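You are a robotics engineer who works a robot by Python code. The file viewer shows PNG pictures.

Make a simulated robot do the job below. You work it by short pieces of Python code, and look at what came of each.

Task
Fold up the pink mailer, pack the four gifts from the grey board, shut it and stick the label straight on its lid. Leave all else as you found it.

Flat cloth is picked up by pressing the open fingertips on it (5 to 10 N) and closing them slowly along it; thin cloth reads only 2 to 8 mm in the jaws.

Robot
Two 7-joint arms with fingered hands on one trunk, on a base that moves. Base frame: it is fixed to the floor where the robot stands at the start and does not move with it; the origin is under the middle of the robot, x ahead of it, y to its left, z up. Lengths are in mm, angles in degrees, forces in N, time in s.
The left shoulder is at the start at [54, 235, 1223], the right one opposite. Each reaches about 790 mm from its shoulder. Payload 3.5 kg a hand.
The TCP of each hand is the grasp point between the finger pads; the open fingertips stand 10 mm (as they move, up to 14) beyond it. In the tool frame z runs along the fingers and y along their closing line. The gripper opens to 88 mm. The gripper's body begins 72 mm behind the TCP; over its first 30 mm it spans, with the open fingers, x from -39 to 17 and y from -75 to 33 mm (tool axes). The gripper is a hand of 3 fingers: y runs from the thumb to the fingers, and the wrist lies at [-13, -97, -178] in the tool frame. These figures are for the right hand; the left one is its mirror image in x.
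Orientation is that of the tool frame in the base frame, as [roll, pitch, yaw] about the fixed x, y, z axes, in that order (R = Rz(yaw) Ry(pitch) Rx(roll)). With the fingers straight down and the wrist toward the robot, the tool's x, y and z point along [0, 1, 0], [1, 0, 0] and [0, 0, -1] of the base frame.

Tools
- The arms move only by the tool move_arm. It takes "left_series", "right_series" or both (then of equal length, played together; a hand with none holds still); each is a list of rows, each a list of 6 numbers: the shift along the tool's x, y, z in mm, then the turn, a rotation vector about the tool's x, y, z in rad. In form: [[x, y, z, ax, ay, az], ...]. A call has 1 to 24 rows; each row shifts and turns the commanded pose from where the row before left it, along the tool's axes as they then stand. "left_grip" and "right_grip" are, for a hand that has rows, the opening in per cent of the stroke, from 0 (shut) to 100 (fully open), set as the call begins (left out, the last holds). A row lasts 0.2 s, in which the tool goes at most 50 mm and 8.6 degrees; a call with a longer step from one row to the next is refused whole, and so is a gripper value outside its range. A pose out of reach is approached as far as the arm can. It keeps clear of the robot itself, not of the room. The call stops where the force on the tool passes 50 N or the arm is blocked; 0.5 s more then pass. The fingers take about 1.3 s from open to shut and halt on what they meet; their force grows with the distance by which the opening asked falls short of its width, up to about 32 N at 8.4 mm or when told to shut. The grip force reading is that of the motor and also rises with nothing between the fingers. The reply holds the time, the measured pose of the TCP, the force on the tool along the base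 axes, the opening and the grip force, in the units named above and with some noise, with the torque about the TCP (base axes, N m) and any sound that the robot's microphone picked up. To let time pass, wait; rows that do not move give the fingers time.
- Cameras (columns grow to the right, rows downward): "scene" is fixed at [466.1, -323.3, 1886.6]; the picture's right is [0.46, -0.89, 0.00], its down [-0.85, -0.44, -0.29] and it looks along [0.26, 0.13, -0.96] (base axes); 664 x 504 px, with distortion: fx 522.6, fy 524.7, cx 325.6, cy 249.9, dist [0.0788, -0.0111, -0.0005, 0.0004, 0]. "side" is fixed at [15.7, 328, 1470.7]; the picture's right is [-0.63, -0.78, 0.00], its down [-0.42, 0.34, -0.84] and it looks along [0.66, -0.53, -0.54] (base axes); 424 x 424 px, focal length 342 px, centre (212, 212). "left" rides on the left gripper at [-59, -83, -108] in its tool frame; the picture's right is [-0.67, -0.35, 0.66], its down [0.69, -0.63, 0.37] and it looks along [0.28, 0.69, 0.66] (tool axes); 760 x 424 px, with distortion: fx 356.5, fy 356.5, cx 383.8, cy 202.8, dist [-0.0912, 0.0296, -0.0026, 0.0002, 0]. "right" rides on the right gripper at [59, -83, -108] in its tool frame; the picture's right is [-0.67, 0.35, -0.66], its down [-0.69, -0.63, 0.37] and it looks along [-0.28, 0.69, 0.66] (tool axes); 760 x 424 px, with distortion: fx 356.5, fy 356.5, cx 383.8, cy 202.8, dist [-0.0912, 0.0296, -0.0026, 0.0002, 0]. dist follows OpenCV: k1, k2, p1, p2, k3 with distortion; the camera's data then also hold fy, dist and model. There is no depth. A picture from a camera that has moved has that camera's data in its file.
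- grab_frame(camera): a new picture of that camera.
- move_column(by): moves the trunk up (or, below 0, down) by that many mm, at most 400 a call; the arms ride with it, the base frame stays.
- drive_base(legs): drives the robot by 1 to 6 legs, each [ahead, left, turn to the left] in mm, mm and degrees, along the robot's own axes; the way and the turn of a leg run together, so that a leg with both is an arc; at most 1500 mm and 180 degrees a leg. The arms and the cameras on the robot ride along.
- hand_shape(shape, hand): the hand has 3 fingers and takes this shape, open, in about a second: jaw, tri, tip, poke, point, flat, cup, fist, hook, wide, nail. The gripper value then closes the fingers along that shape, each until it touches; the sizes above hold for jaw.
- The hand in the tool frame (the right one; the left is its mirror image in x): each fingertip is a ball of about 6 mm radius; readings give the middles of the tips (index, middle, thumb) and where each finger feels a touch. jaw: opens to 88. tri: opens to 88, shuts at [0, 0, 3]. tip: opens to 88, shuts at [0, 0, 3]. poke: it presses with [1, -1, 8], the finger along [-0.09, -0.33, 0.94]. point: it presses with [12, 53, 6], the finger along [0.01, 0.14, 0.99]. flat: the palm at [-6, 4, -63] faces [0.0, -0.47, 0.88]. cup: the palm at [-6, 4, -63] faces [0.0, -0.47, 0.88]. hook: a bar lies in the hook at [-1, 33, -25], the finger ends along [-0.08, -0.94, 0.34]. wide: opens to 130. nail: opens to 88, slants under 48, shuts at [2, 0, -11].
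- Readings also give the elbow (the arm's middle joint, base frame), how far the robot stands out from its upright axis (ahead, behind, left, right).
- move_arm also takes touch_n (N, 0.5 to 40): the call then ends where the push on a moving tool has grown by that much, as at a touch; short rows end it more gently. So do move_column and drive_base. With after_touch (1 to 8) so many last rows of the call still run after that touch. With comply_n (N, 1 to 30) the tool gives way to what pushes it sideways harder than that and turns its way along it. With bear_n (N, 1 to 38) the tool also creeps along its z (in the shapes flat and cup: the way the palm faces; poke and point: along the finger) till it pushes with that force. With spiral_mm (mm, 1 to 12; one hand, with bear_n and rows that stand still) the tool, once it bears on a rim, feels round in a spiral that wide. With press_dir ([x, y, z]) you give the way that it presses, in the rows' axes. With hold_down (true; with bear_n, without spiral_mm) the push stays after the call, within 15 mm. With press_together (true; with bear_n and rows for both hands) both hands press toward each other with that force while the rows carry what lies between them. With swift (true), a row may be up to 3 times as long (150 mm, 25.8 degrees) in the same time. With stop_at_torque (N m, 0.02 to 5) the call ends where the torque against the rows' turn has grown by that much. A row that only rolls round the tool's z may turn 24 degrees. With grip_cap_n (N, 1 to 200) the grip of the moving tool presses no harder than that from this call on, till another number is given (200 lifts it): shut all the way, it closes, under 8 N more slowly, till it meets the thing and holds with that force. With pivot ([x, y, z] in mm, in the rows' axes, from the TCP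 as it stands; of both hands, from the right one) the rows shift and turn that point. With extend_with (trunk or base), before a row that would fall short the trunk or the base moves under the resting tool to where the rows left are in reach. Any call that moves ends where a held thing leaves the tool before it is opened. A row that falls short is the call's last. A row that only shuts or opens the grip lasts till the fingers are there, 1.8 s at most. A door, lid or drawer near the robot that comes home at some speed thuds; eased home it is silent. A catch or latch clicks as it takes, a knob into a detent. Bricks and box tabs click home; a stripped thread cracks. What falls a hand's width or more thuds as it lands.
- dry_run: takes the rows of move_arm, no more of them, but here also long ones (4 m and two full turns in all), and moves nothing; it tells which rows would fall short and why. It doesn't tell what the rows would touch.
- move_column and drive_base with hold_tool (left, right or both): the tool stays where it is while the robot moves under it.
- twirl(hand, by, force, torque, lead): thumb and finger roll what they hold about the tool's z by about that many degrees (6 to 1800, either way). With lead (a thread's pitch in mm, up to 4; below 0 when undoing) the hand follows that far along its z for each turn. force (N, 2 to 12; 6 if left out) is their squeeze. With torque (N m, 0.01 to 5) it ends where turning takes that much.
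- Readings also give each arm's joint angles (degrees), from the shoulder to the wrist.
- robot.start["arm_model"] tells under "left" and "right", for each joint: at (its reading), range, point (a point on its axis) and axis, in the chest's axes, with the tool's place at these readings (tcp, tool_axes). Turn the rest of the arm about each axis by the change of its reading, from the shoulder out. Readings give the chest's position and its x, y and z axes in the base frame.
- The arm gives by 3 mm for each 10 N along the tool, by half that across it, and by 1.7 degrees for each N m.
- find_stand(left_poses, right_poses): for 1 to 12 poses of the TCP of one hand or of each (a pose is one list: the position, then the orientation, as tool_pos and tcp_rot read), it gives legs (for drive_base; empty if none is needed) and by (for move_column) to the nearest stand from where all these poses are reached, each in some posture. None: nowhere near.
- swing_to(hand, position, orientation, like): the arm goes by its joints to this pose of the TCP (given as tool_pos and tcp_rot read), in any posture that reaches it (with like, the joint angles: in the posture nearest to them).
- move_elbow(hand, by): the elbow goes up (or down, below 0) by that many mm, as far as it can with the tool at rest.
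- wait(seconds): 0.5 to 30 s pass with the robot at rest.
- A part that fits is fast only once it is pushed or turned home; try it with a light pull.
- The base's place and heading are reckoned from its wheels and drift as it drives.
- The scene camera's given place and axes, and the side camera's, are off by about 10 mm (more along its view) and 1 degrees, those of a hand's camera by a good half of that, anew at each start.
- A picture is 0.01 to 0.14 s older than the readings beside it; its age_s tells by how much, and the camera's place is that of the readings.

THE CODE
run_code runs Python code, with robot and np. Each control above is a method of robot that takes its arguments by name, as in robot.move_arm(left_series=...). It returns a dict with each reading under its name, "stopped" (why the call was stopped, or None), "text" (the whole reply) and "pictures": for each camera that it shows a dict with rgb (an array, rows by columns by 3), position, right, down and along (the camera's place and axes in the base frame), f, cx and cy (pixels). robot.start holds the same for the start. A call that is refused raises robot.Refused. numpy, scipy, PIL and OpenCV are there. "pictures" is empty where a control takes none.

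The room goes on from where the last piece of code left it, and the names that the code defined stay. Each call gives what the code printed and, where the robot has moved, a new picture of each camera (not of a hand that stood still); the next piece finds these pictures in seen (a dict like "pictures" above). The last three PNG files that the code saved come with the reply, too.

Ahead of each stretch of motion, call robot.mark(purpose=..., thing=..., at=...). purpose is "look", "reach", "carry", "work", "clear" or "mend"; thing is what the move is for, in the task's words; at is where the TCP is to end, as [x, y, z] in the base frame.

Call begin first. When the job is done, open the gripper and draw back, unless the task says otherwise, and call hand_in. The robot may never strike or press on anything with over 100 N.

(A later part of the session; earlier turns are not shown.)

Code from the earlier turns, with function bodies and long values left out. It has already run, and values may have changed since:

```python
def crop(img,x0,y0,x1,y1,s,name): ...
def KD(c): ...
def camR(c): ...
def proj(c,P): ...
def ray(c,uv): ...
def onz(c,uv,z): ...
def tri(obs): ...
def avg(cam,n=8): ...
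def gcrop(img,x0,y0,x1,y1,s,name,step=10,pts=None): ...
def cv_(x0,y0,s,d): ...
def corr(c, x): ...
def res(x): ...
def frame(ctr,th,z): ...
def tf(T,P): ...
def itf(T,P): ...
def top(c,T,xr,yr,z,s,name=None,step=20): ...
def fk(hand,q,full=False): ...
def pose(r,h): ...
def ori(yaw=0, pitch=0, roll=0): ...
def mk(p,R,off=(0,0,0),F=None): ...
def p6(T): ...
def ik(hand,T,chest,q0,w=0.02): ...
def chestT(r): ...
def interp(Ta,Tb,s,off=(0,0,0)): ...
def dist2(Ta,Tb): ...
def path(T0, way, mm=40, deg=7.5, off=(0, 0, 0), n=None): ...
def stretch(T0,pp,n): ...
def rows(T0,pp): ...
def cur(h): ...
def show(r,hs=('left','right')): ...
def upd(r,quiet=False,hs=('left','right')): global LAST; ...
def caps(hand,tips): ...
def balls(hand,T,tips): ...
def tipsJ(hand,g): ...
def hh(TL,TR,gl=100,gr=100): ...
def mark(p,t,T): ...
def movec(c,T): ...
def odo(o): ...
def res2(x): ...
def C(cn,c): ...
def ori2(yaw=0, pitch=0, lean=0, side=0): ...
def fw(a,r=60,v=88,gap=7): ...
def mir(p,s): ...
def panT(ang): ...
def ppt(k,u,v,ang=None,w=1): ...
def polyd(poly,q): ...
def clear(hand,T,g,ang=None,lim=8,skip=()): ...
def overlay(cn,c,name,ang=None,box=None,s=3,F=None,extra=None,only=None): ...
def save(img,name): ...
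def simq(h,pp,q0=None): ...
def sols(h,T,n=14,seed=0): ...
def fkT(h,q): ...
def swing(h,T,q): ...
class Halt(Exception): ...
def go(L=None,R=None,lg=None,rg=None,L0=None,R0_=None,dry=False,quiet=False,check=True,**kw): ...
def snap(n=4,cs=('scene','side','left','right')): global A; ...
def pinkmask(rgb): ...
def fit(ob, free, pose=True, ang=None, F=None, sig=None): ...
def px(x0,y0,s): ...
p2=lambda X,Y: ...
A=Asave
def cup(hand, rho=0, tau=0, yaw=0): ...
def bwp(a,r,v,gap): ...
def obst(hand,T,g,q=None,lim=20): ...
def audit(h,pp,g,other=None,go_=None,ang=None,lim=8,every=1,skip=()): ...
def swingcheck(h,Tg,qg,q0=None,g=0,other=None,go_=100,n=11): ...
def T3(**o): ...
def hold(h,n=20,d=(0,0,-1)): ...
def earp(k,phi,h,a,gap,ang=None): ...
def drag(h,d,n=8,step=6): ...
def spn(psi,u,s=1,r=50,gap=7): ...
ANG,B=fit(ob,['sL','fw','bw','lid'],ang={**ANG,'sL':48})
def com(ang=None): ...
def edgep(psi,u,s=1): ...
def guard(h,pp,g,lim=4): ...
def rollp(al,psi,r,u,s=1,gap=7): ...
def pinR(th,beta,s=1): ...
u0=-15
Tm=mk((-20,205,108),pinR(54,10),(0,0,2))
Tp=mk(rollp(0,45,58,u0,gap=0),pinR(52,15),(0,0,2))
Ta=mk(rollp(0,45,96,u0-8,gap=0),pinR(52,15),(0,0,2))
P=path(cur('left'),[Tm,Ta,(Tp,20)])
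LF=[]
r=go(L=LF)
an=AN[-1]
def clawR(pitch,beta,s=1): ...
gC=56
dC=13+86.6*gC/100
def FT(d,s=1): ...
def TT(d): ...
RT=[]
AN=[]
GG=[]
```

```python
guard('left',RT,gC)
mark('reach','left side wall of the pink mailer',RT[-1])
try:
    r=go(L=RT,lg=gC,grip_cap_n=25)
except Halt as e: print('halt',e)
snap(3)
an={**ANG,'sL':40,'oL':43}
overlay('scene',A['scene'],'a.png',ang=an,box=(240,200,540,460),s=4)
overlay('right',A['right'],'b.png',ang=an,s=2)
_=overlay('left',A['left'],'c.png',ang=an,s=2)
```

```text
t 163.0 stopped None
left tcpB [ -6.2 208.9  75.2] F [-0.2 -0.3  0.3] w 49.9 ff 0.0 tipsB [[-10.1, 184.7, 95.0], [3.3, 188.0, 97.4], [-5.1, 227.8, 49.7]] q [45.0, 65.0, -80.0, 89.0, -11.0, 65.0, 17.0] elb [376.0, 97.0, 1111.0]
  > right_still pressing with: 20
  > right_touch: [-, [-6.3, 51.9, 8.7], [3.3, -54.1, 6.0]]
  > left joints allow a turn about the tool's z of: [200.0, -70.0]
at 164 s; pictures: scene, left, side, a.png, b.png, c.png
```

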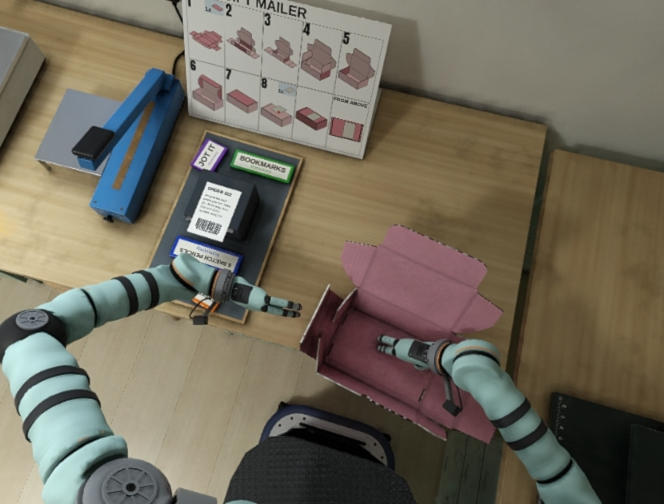

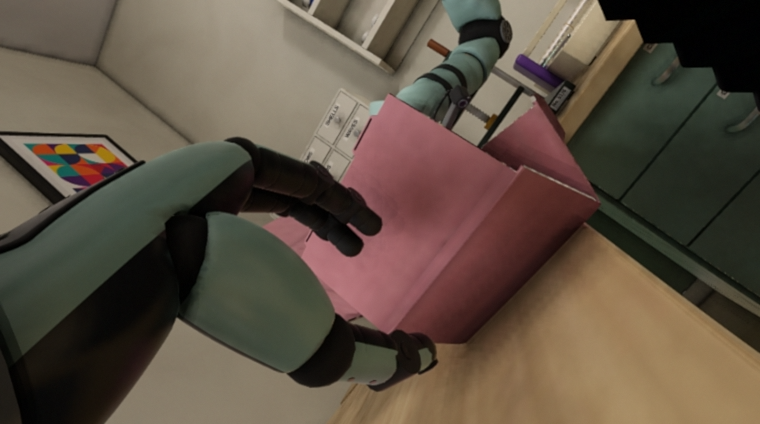

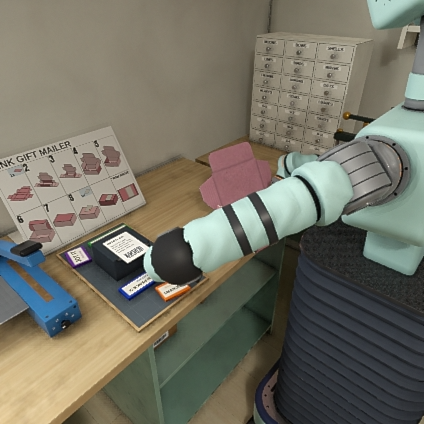

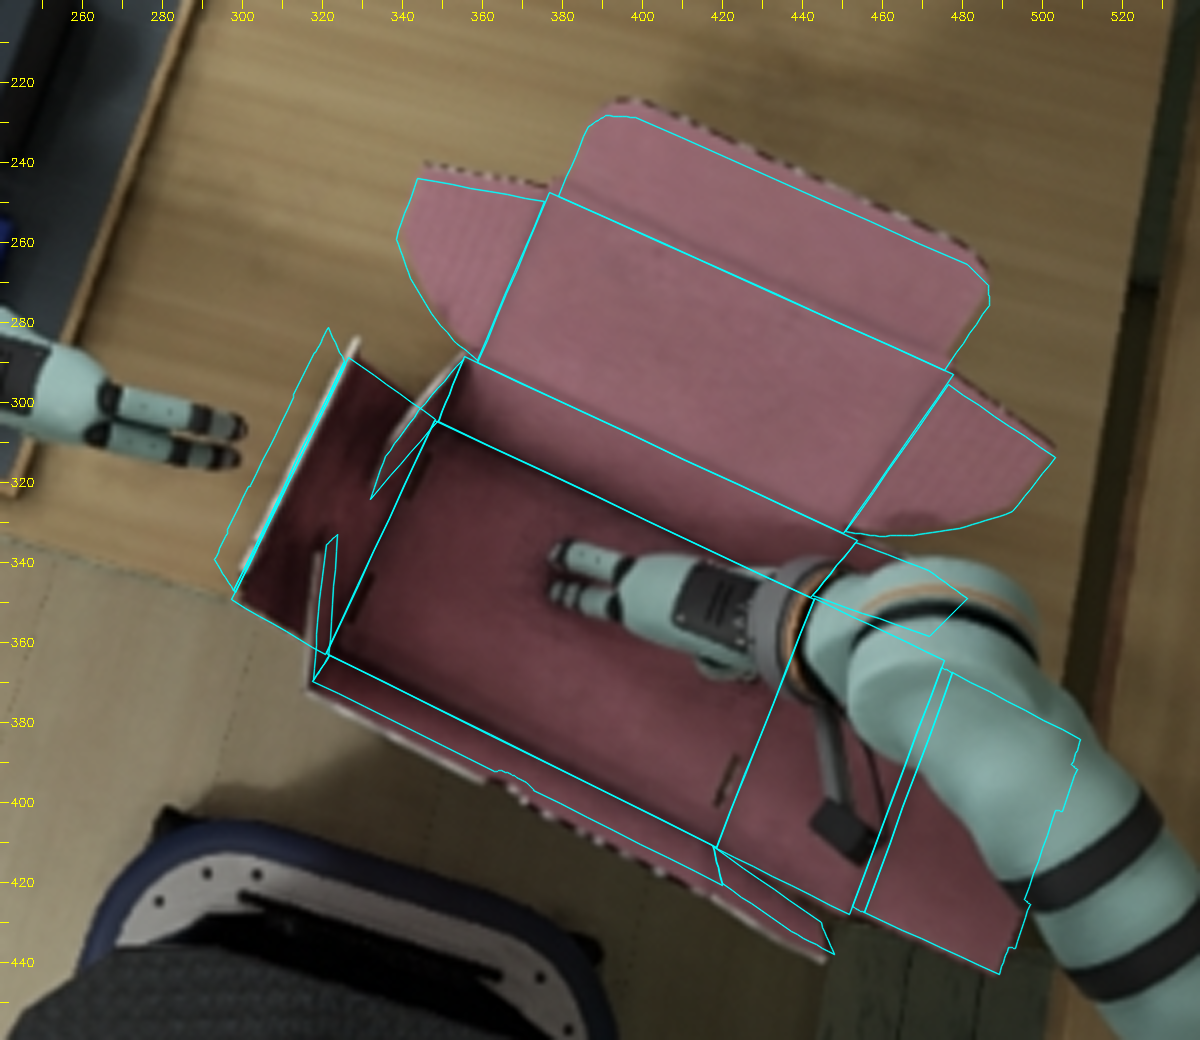

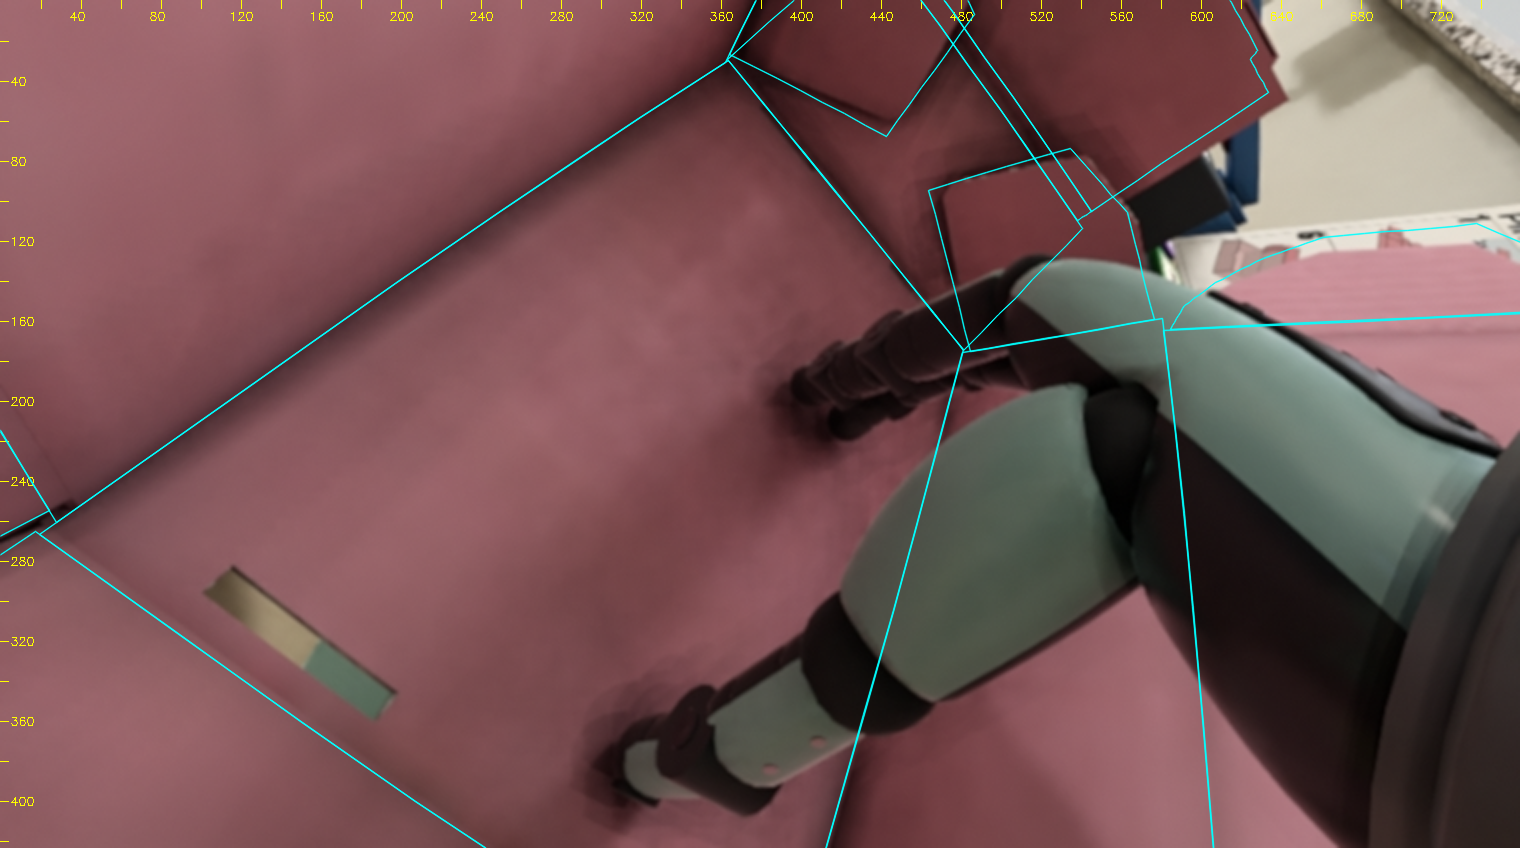

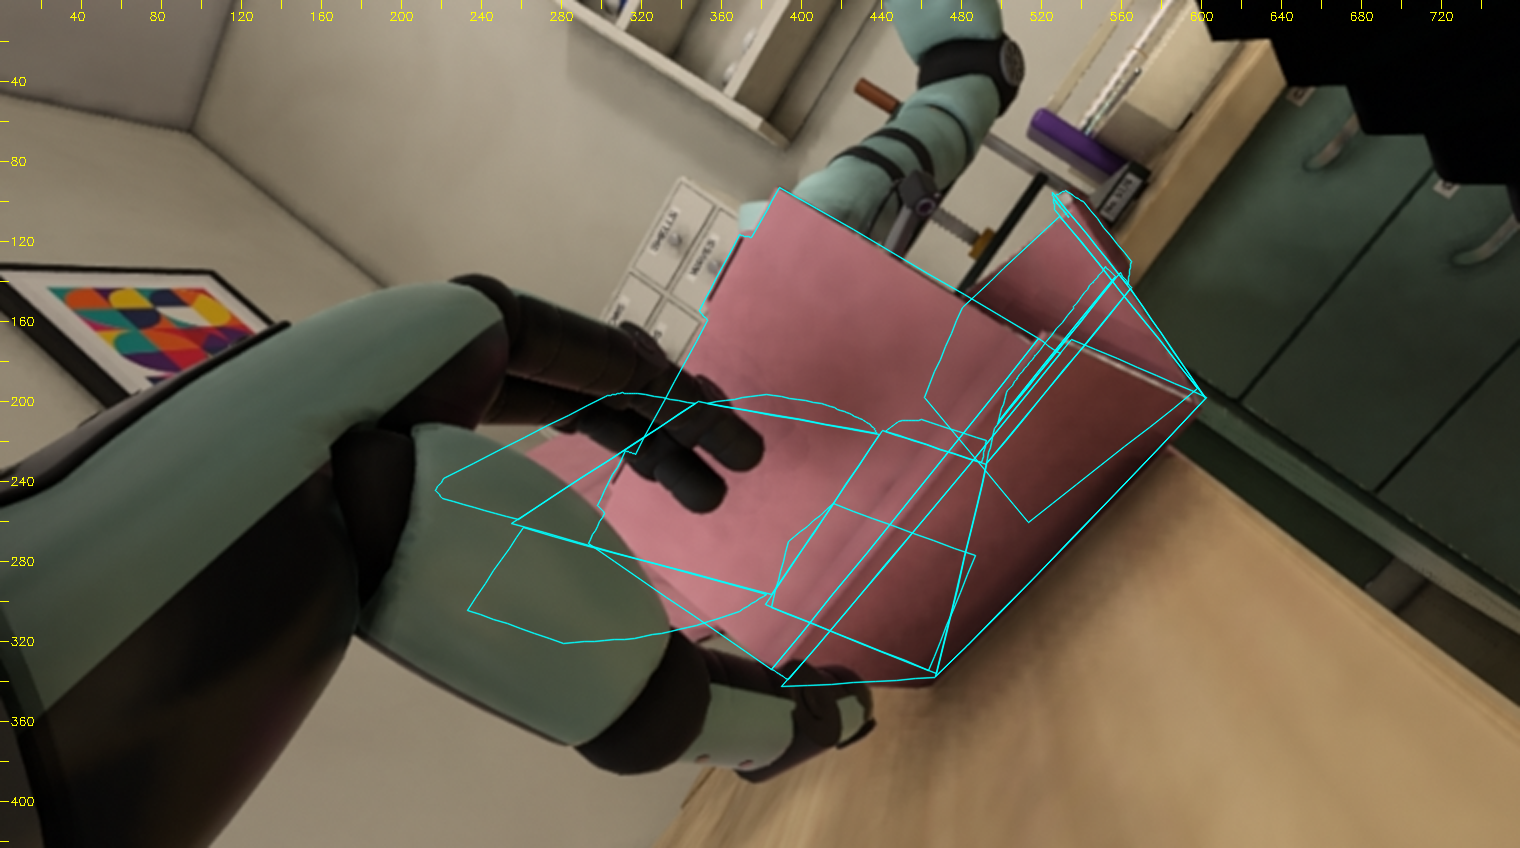

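```python
ps_=px(240,200,4); pl=px(0,0,2); pr=pl
ob=[('scene','iL',(60.5,251),ps_(357,340)),('scene','iL',(-60.5,251),ps_(243,572)),
('left','iL',(-60.5,251),pl(780,190)),('left','oL',(-67,177,0),pl(1046,334)),('left','oL',(-67,107,0),pl(1198,402)),
('right','iL',(60.5,251),pr(1287,99)),
('scene','fw',(-135.3,105),ps_(309,690)),('scene','wL',(236,157),ps_(424,164)),('scene','wR',(236,-157),ps_(1056,447)),('scene','eFR',(-117.5,-167),ps_(826,961)),('scene','bw',(135.5,105),ps_(466,352))]
an,F=fit(ob,['oL','sL','fw','bw','lid'],pose=False,ang={**ANG,'oL':48,'sL':42})
ANG=an
CL=[];AN=[]
for al,ps,rf,pi,be in [(50,43,40,48,15),(57,49,40,49,14),(64,55,40,49,13),(71,60,40,49,12),(78,64,40,47,11),(84,67,40.5,45,10),(88,69,41,43,9),(90,70,41,41,8)]:
    CL.append(mk(rollp(al,ps,rf,-3),clawR(pi,be),FT(dC))); AN.append({**ANG,'sL':ps,'oL':al})
CL=[interp(cur('left'),CL[0],.55,(0,0,0))]+CL; AN=[AN[0]]+AN
audit('left',CL,gC,cur('right'),100,AN)
for T in CL: print(np.round(itf(B,tf(T,TT(dC)))),end=' ')
print([np.round(dist2(a,b),1).tolist() for a,b in zip([cur('left')]+CL[:-1],CL)])
```

```text
shift [ 0.  0. -0.] {'oL': np.float64(46.7), 'sL': np.float64(44.6), 'fw': np.float64(69.0), 'bw': np.float64(68.4), 'lid': np.float64(-9.1)} res [[-0.3, -0.4], [-0.2, 0.2], [1.9, -3.0], [3.9, -0.9], [2.8, -0.6], [0.4, -0.4], [-0.1, 0.2], [-0.1, 0.7], [0.6, -0.6], [1.2, 0.1], [0.0, 0.1]]
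0 [-6, 193, 74] [] [] (153, 'idxD', 'idxP') [45, 63, -80, 90, -10, 62, 18] 0.0 [-237, 486, 303]
1 [-6, 179, 74] [('iL', 'idxD', -1.9)] [] (141, 'idxD', 'idxP') [45, 62, -80, 91, -9, 59, 18] 0.0 [-235, 483, 299]
2 [-6, 163, 78] [('iL', 'idxD', -2.0)] [] (128, 'idxD', 'idxP') [46, 61, -80, 92, -8, 58, 19] 0.0 [-229, 479, 296]
3 [-6, 146, 81] [('iL', 'idxD', -2.0)] [] (114, 'idxD', 'idxP') [47, 59, -81, 93, -8, 55, 21] 0.0 [-222, 475, 294]
4 [-6, 131, 80] [('iL', 'idxD', -2.0)] [] (100, 'idxD', 'idxP') [48, 58, -81, 93, -7, 53, 22] 0.0 [-215, 469, 291]
5 [-6, 117, 79] [('iL', 'idxD', -1.8)] [] (87, 'idxD', 'idxP') [50, 57, -83, 95, -7, 49, 25] 0.0 [-207, 465, 293]
6 [-5, 106, 76] [('oL', 'thD', 5.1), ('iL', 'idxD', -1.7)] [] (76, 'idxD', 'idxP') [52, 56, -84, 95, -7, 46, 28] 0.0 [-198, 461, 296]
7 [-5, 99, 74] [('oL', 'thD', 2.6), ('iL', 'idxD', -1.5)] [] (68, 'midD', 'idxP') [54, 55, -86, 96, -7, 43, 30] 0.0 [-190, 457, 300]
8 [-5, 96, 73] [('oL', 'thD', 2.2), ('iL', 'idxD', -1.4)] [] (64, 'midD', 'idxP') [56, 55, -88, 97, -8, 41, 33] 0.0 [-183, 455, 306]
[ -5. 212.  50.] [ -5. 198.  50.] [ -5. 182.  54.] [ -5. 165.  56.] [ -5. 150.  56.] [ -5. 137.  55.] [ -5. 126.  53.] [ -5. 120.  52.] [ -5. 118.  52.] [[16.4, 0.3], [13.4, 0.2], [17.1, 1.4], [16.5, 1.0], [15.6, 1.0], [13.8, 2.2], [11.6, 2.2], [7.4, 2.2], [3.0, 2.2]]
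at 164 s; pictures: none, as the robot has not moved
```

```python
CL[-2]=mk(rollp(90,66,41,-3),clawR(43,9),FT(dC)); CL[-1]=mk((-3,67.5,90.5),clawR(40,8),FT(dC))
guard('left',CL,gC)
mark('work','left side wall of the pink mailer',CL[-1])
r=go(L=CL)
snap(3)
an={**ANG,'sL':72,'oL':90,'eFL':90,'eBL':90}
overlay('scene',A['scene'],'a.png',ang=an,box=(240,200,540,460),s=4)
overlay('right',A['right'],'b.png',ang=an,s=2)
_=overlay('left',A['left'],'c.png',ang=an,s=2,only=('oL','sL','iL','fw','eFL'))
```

```text
t 166.4 stopped None
left tcpB [-6.5 92.5 73. ] F [0.3 3.  3.1] w 49.4 ff 0.1 tipsB [[-10.9, 67.4, 89.6], [3.1, 68.2, 91.4], [-5.9, 114.4, 50.1]] q [56.0, 55.0, -88.0, 98.0, -8.0, 39.0, 35.0] elb [438.0, 62.0, 1108.0]
  > left_touch: [[-7.7, 32.1, 9.3], -, -]
  > right_still pressing with: 20
  > right_touch: [-, [-7.1, 51.5, 8.9], [2.9, -54.2, 5.4]]
  > left joints allow a turn about the tool's z of: [210.0, -160.0]
at 167 s; pictures: scene, left, side, a.png, b.png, c.png
```

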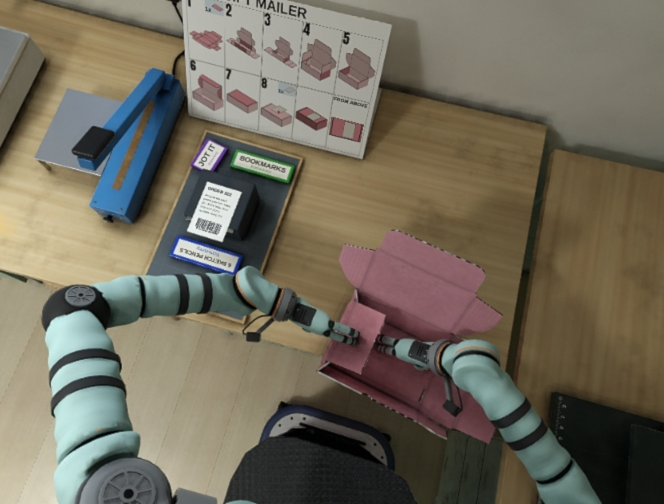

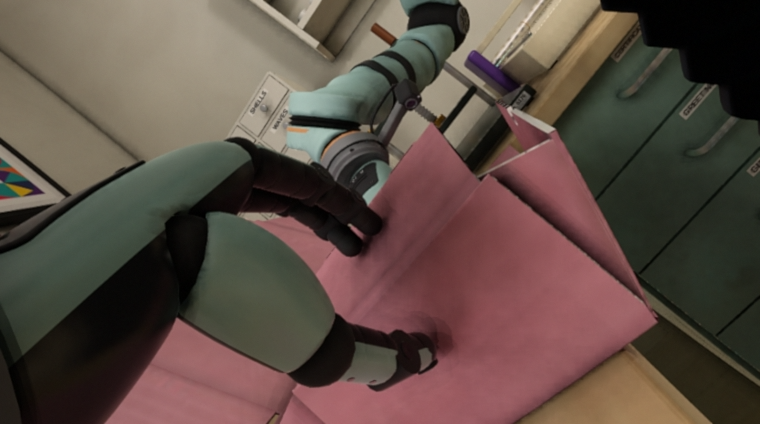

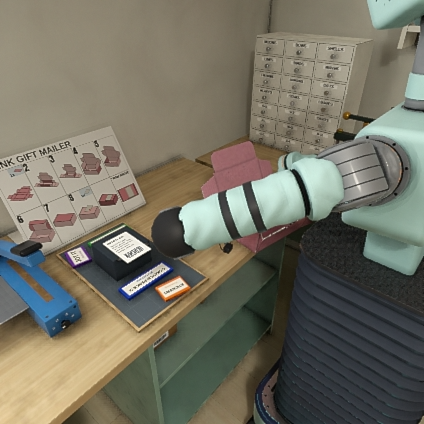

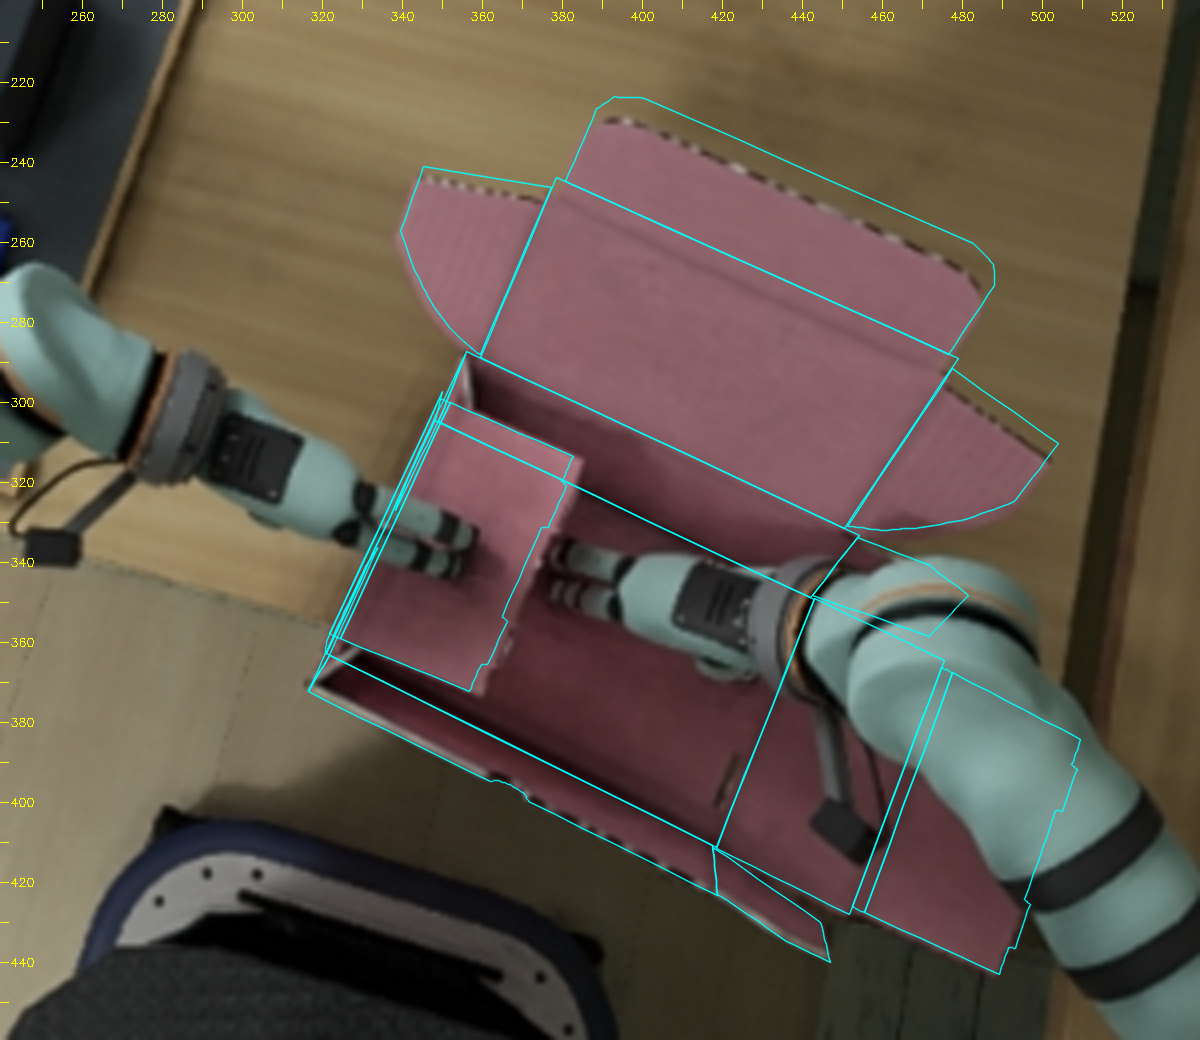

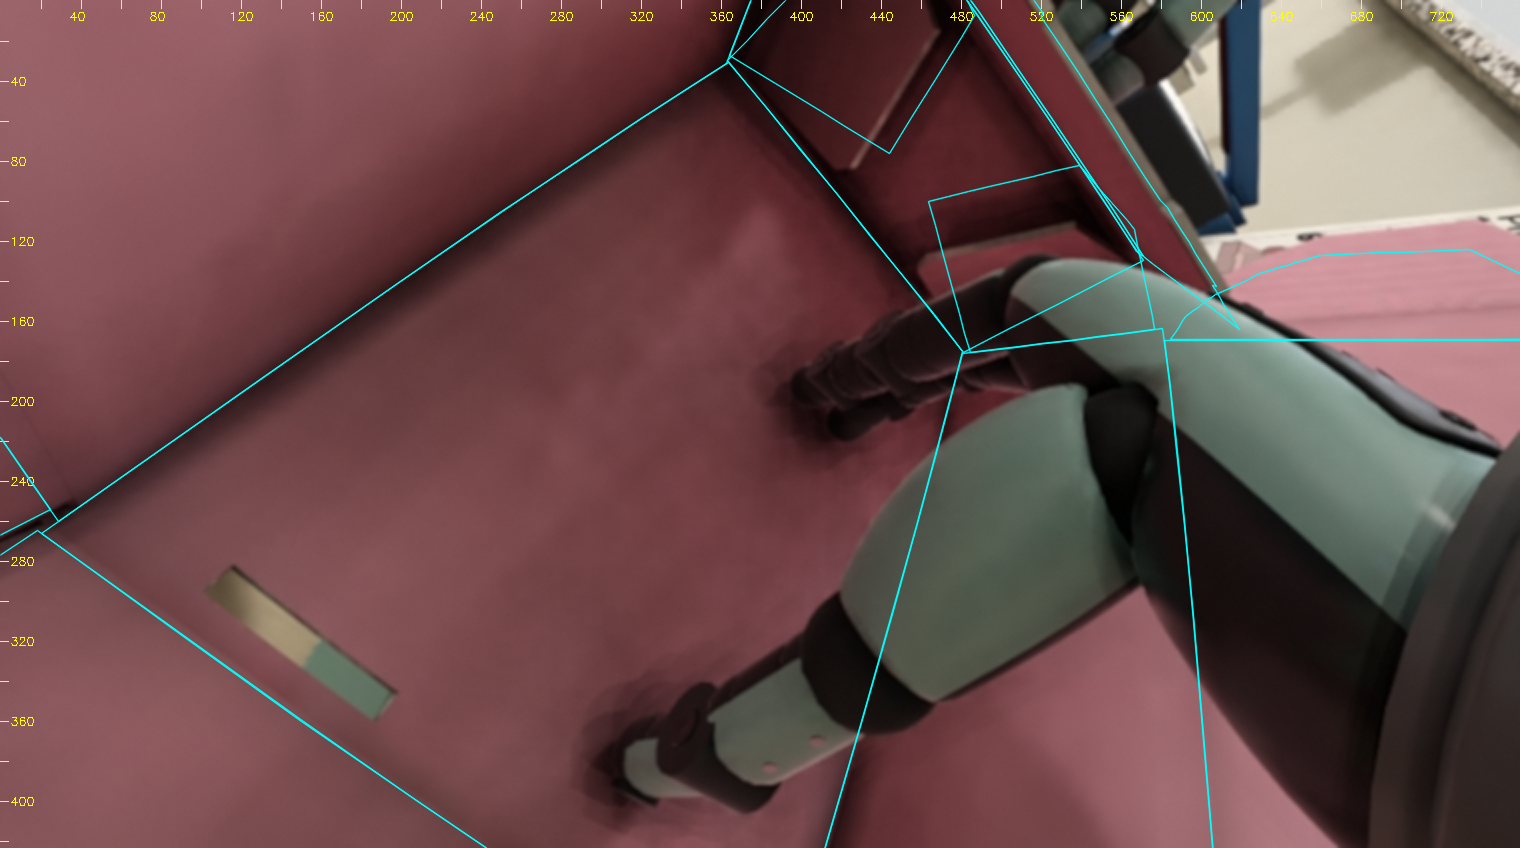

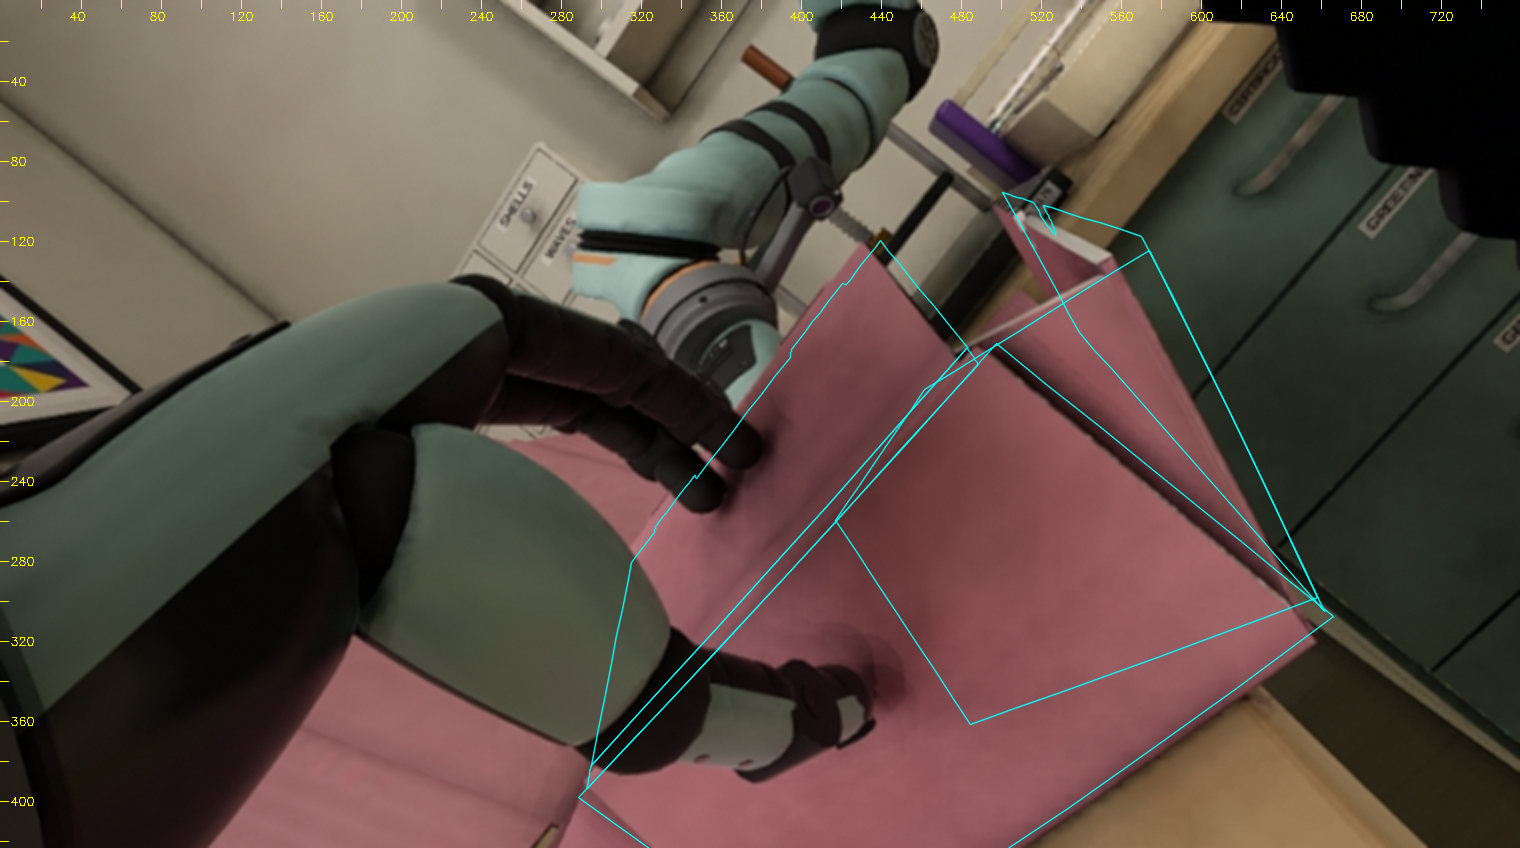

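```python
W=[mk((-3,v,z),clawR(pi,be),FT(dC)) for v,z,pi,be in [(68.5,86,38,8),(68,81,36,7),(67.5,76,34,6),(66.5,71,32,6)]]
audit('left',W,gC,cur('right'),100,{**ANG,'oL':90,'sL':90,'iL':10},skip=('eFL','eBL'))
mark('work','left inner wall of the pink mailer',W[-1])
r=go(L=W,touch_n=18)
snap(3)
an={**ANG,'sL':90,'iL':10,'oL':90,'eFL':90,'eBL':90,'fw':82,'bw':82}
overlay('scene',A['scene'],'a.png',ang=an,box=(240,200,540,460),s=4)
overlay('right',A['right'],'b.png',ang=an,s=2)
_=overlay('left',A['left'],'c.png',ang=an,s=2,only=('oL','sL','iL','fw','eFL'))
```

```text
0 [-5, 94, 69] [('oL', 'thD', 1.9)] [] (58, 'midD', 'idxP') [57, 55, -89, 98, -9, 38, 36] 0.0 [-180, 453, 312]
1 [-5, 94, 65] [('oL', 'thD', 2.7), ('iL', 'idxD', 7.5)] [] (54, 'midD', 'idxP') [59, 54, -91, 97, -10, 37, 38] 0.0 [-173, 451, 317]
2 [-5, 95, 61] [('oL', 'thD', 3.4), ('iL', 'idxD', 2.7)] [] (51, 'midD', 'idxP') [61, 54, -93, 97, -10, 36, 40] 0.0 [-167, 448, 323]
3 [-5, 94, 57] [('oL', 'thD', 3.6), ('iL', 'idxD', -2.1)] [] (48, 'midD', 'idxP') [63, 54, -95, 98, -10, 34, 42] 0.0 [-163, 446, 327]
t 168.9 stopped None
left tcpB [-4.6 93.9 64.3] F [-1.6  2.5 18.9] w 52.3 ff 0.0 tipsB [[-9.5, 64.2, 79.3], [4.2, 66.0, 81.7], [-3.9, 118.4, 44.2]] q [63.0, 54.0, -94.0, 98.0, -11.0, 35.0, 42.0] elb [458.0, 57.0, 1129.0]
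  > left_touch: [[-6.1, 32.0, 6.4], [5.9, 32.8, 9.1], -]
  > right_still pressing with: 20
  > right_touch: [-, [-6.8, 53.3, 8.9], [3.2, -53.5, 5.5]]
  > left joints allow a turn about the tool's z of: [220.0, -160.0]
at 170 s; pictures: scene, left, side, a.png, b.png, c.png
```

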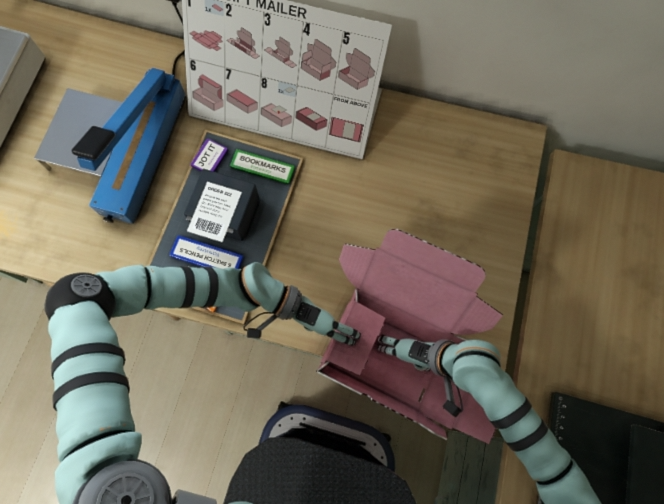

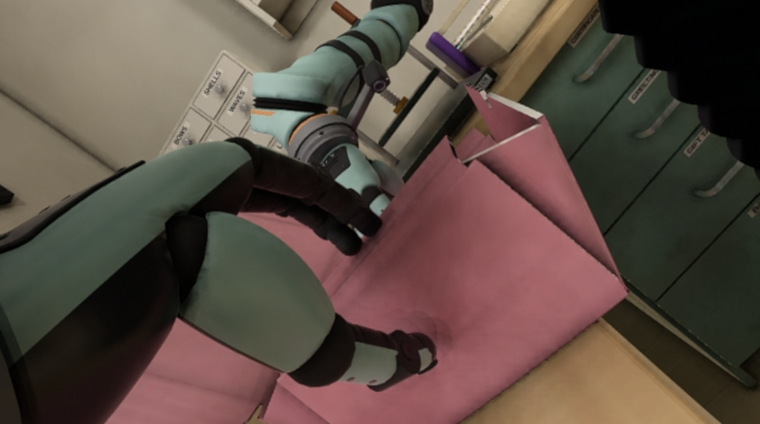

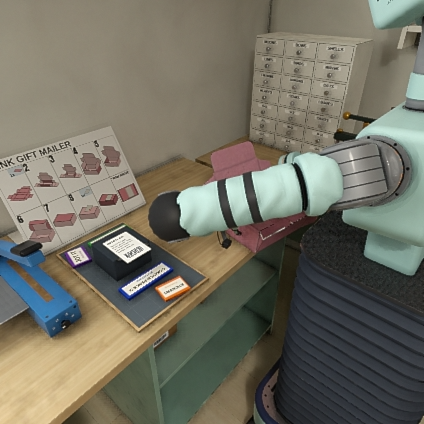

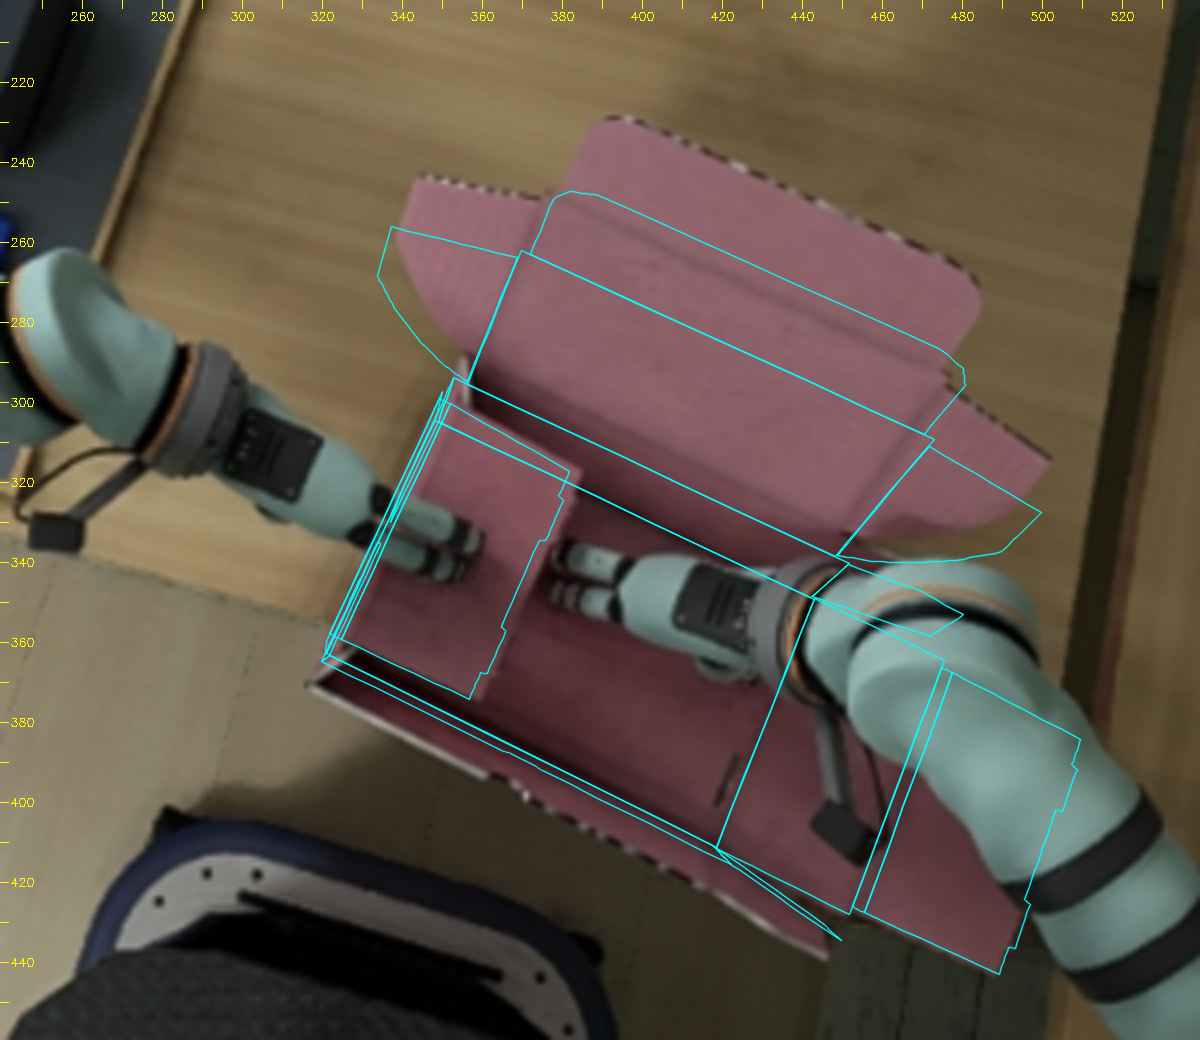

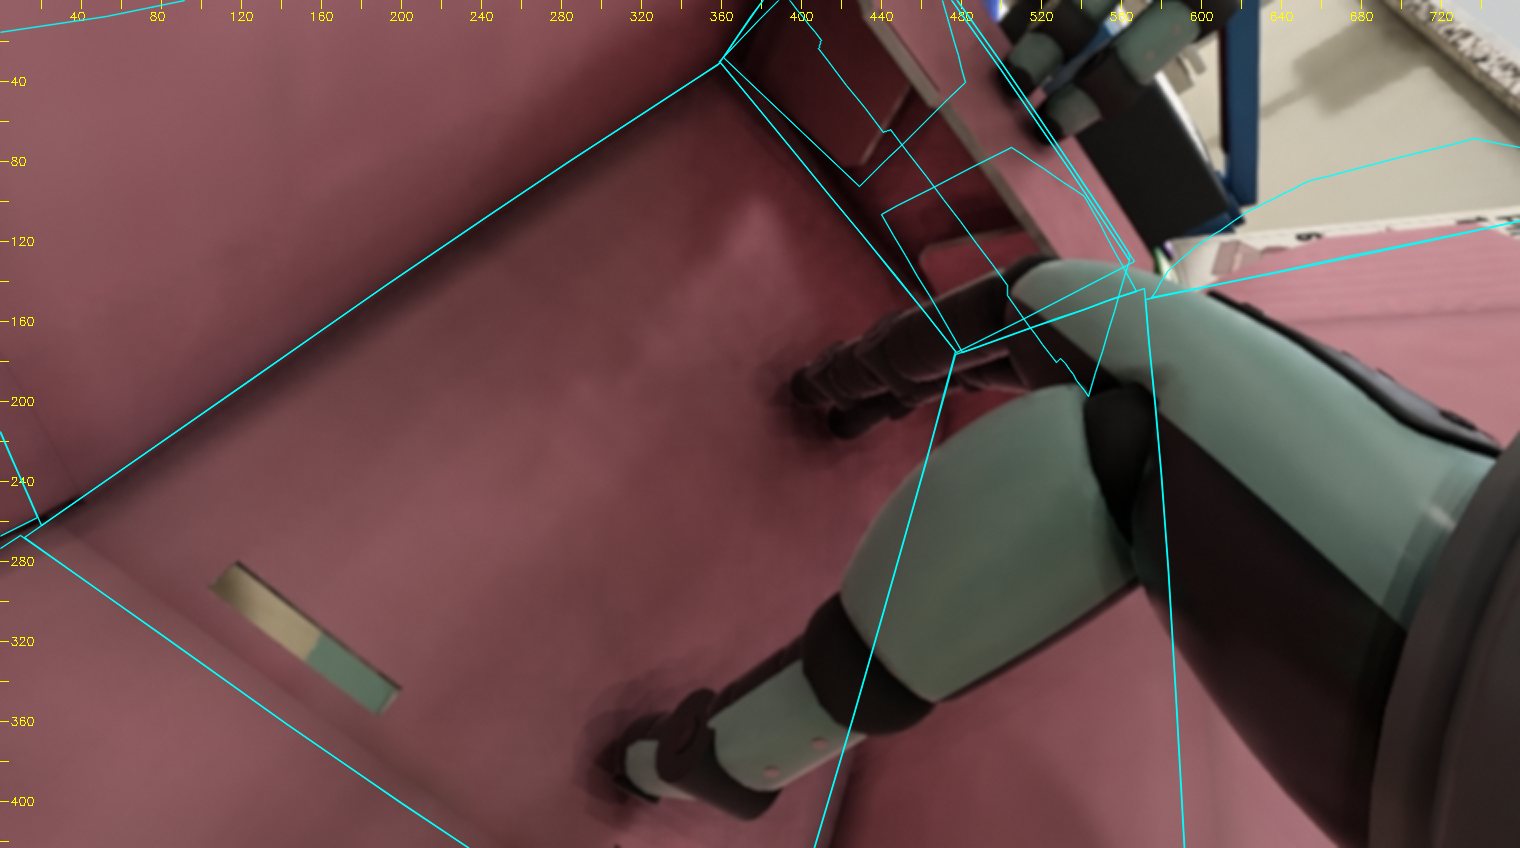

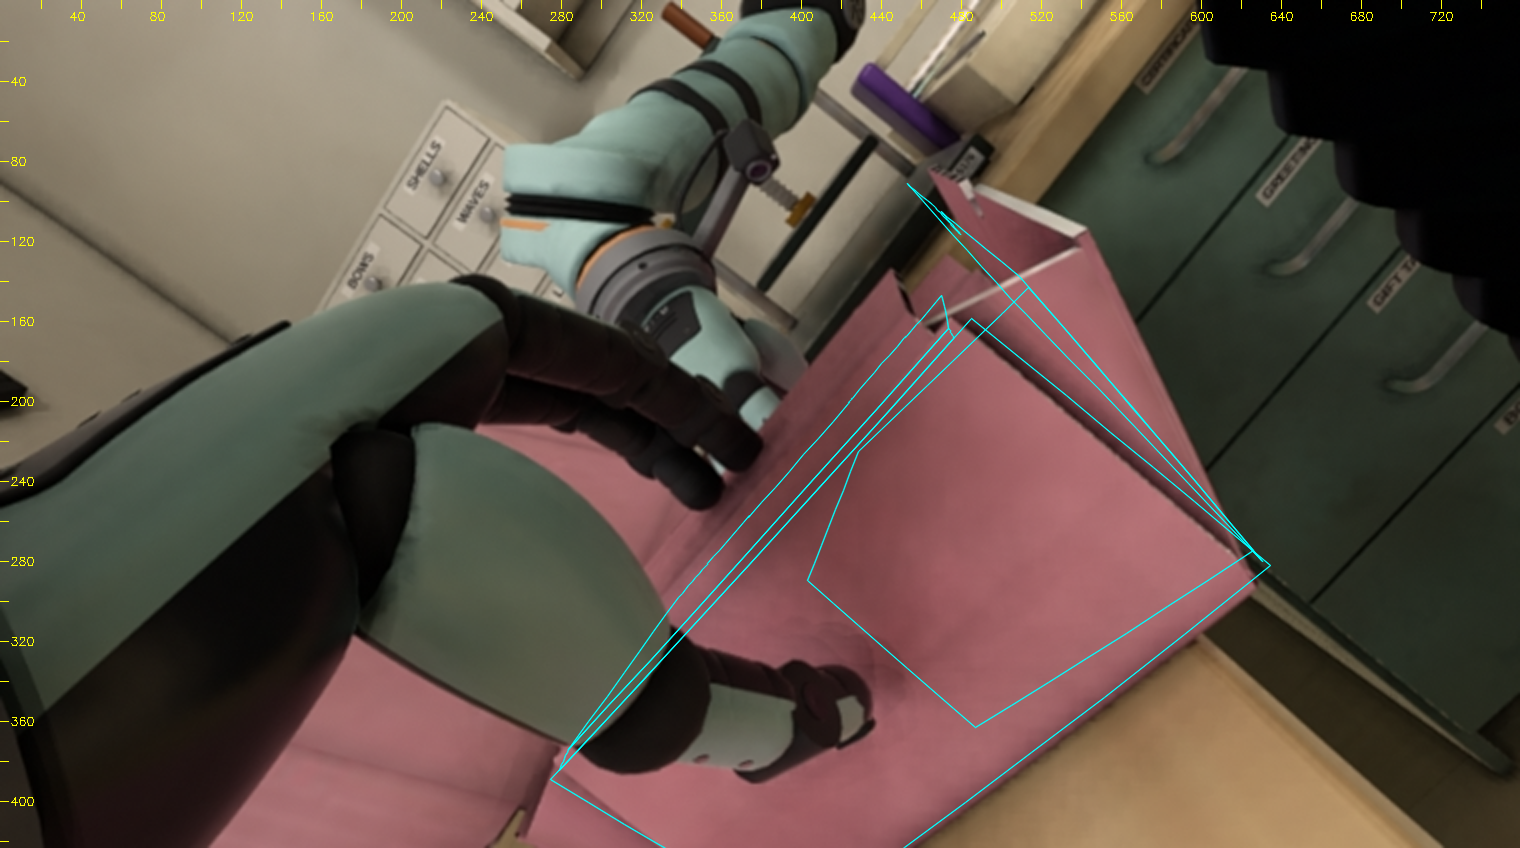

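```python
snap(6)
gcrop(A['left']['rgb'],420,70,560,200,8,'a.png')
gcrop(A['right']['rgb'],380,0,600,150,6,'b.png')
_=gcrop(A['side']['rgb'],210,200,330,270,10,'c.png')
```

```text
at 175 s; pictures: a.png, b.png, c.png
```

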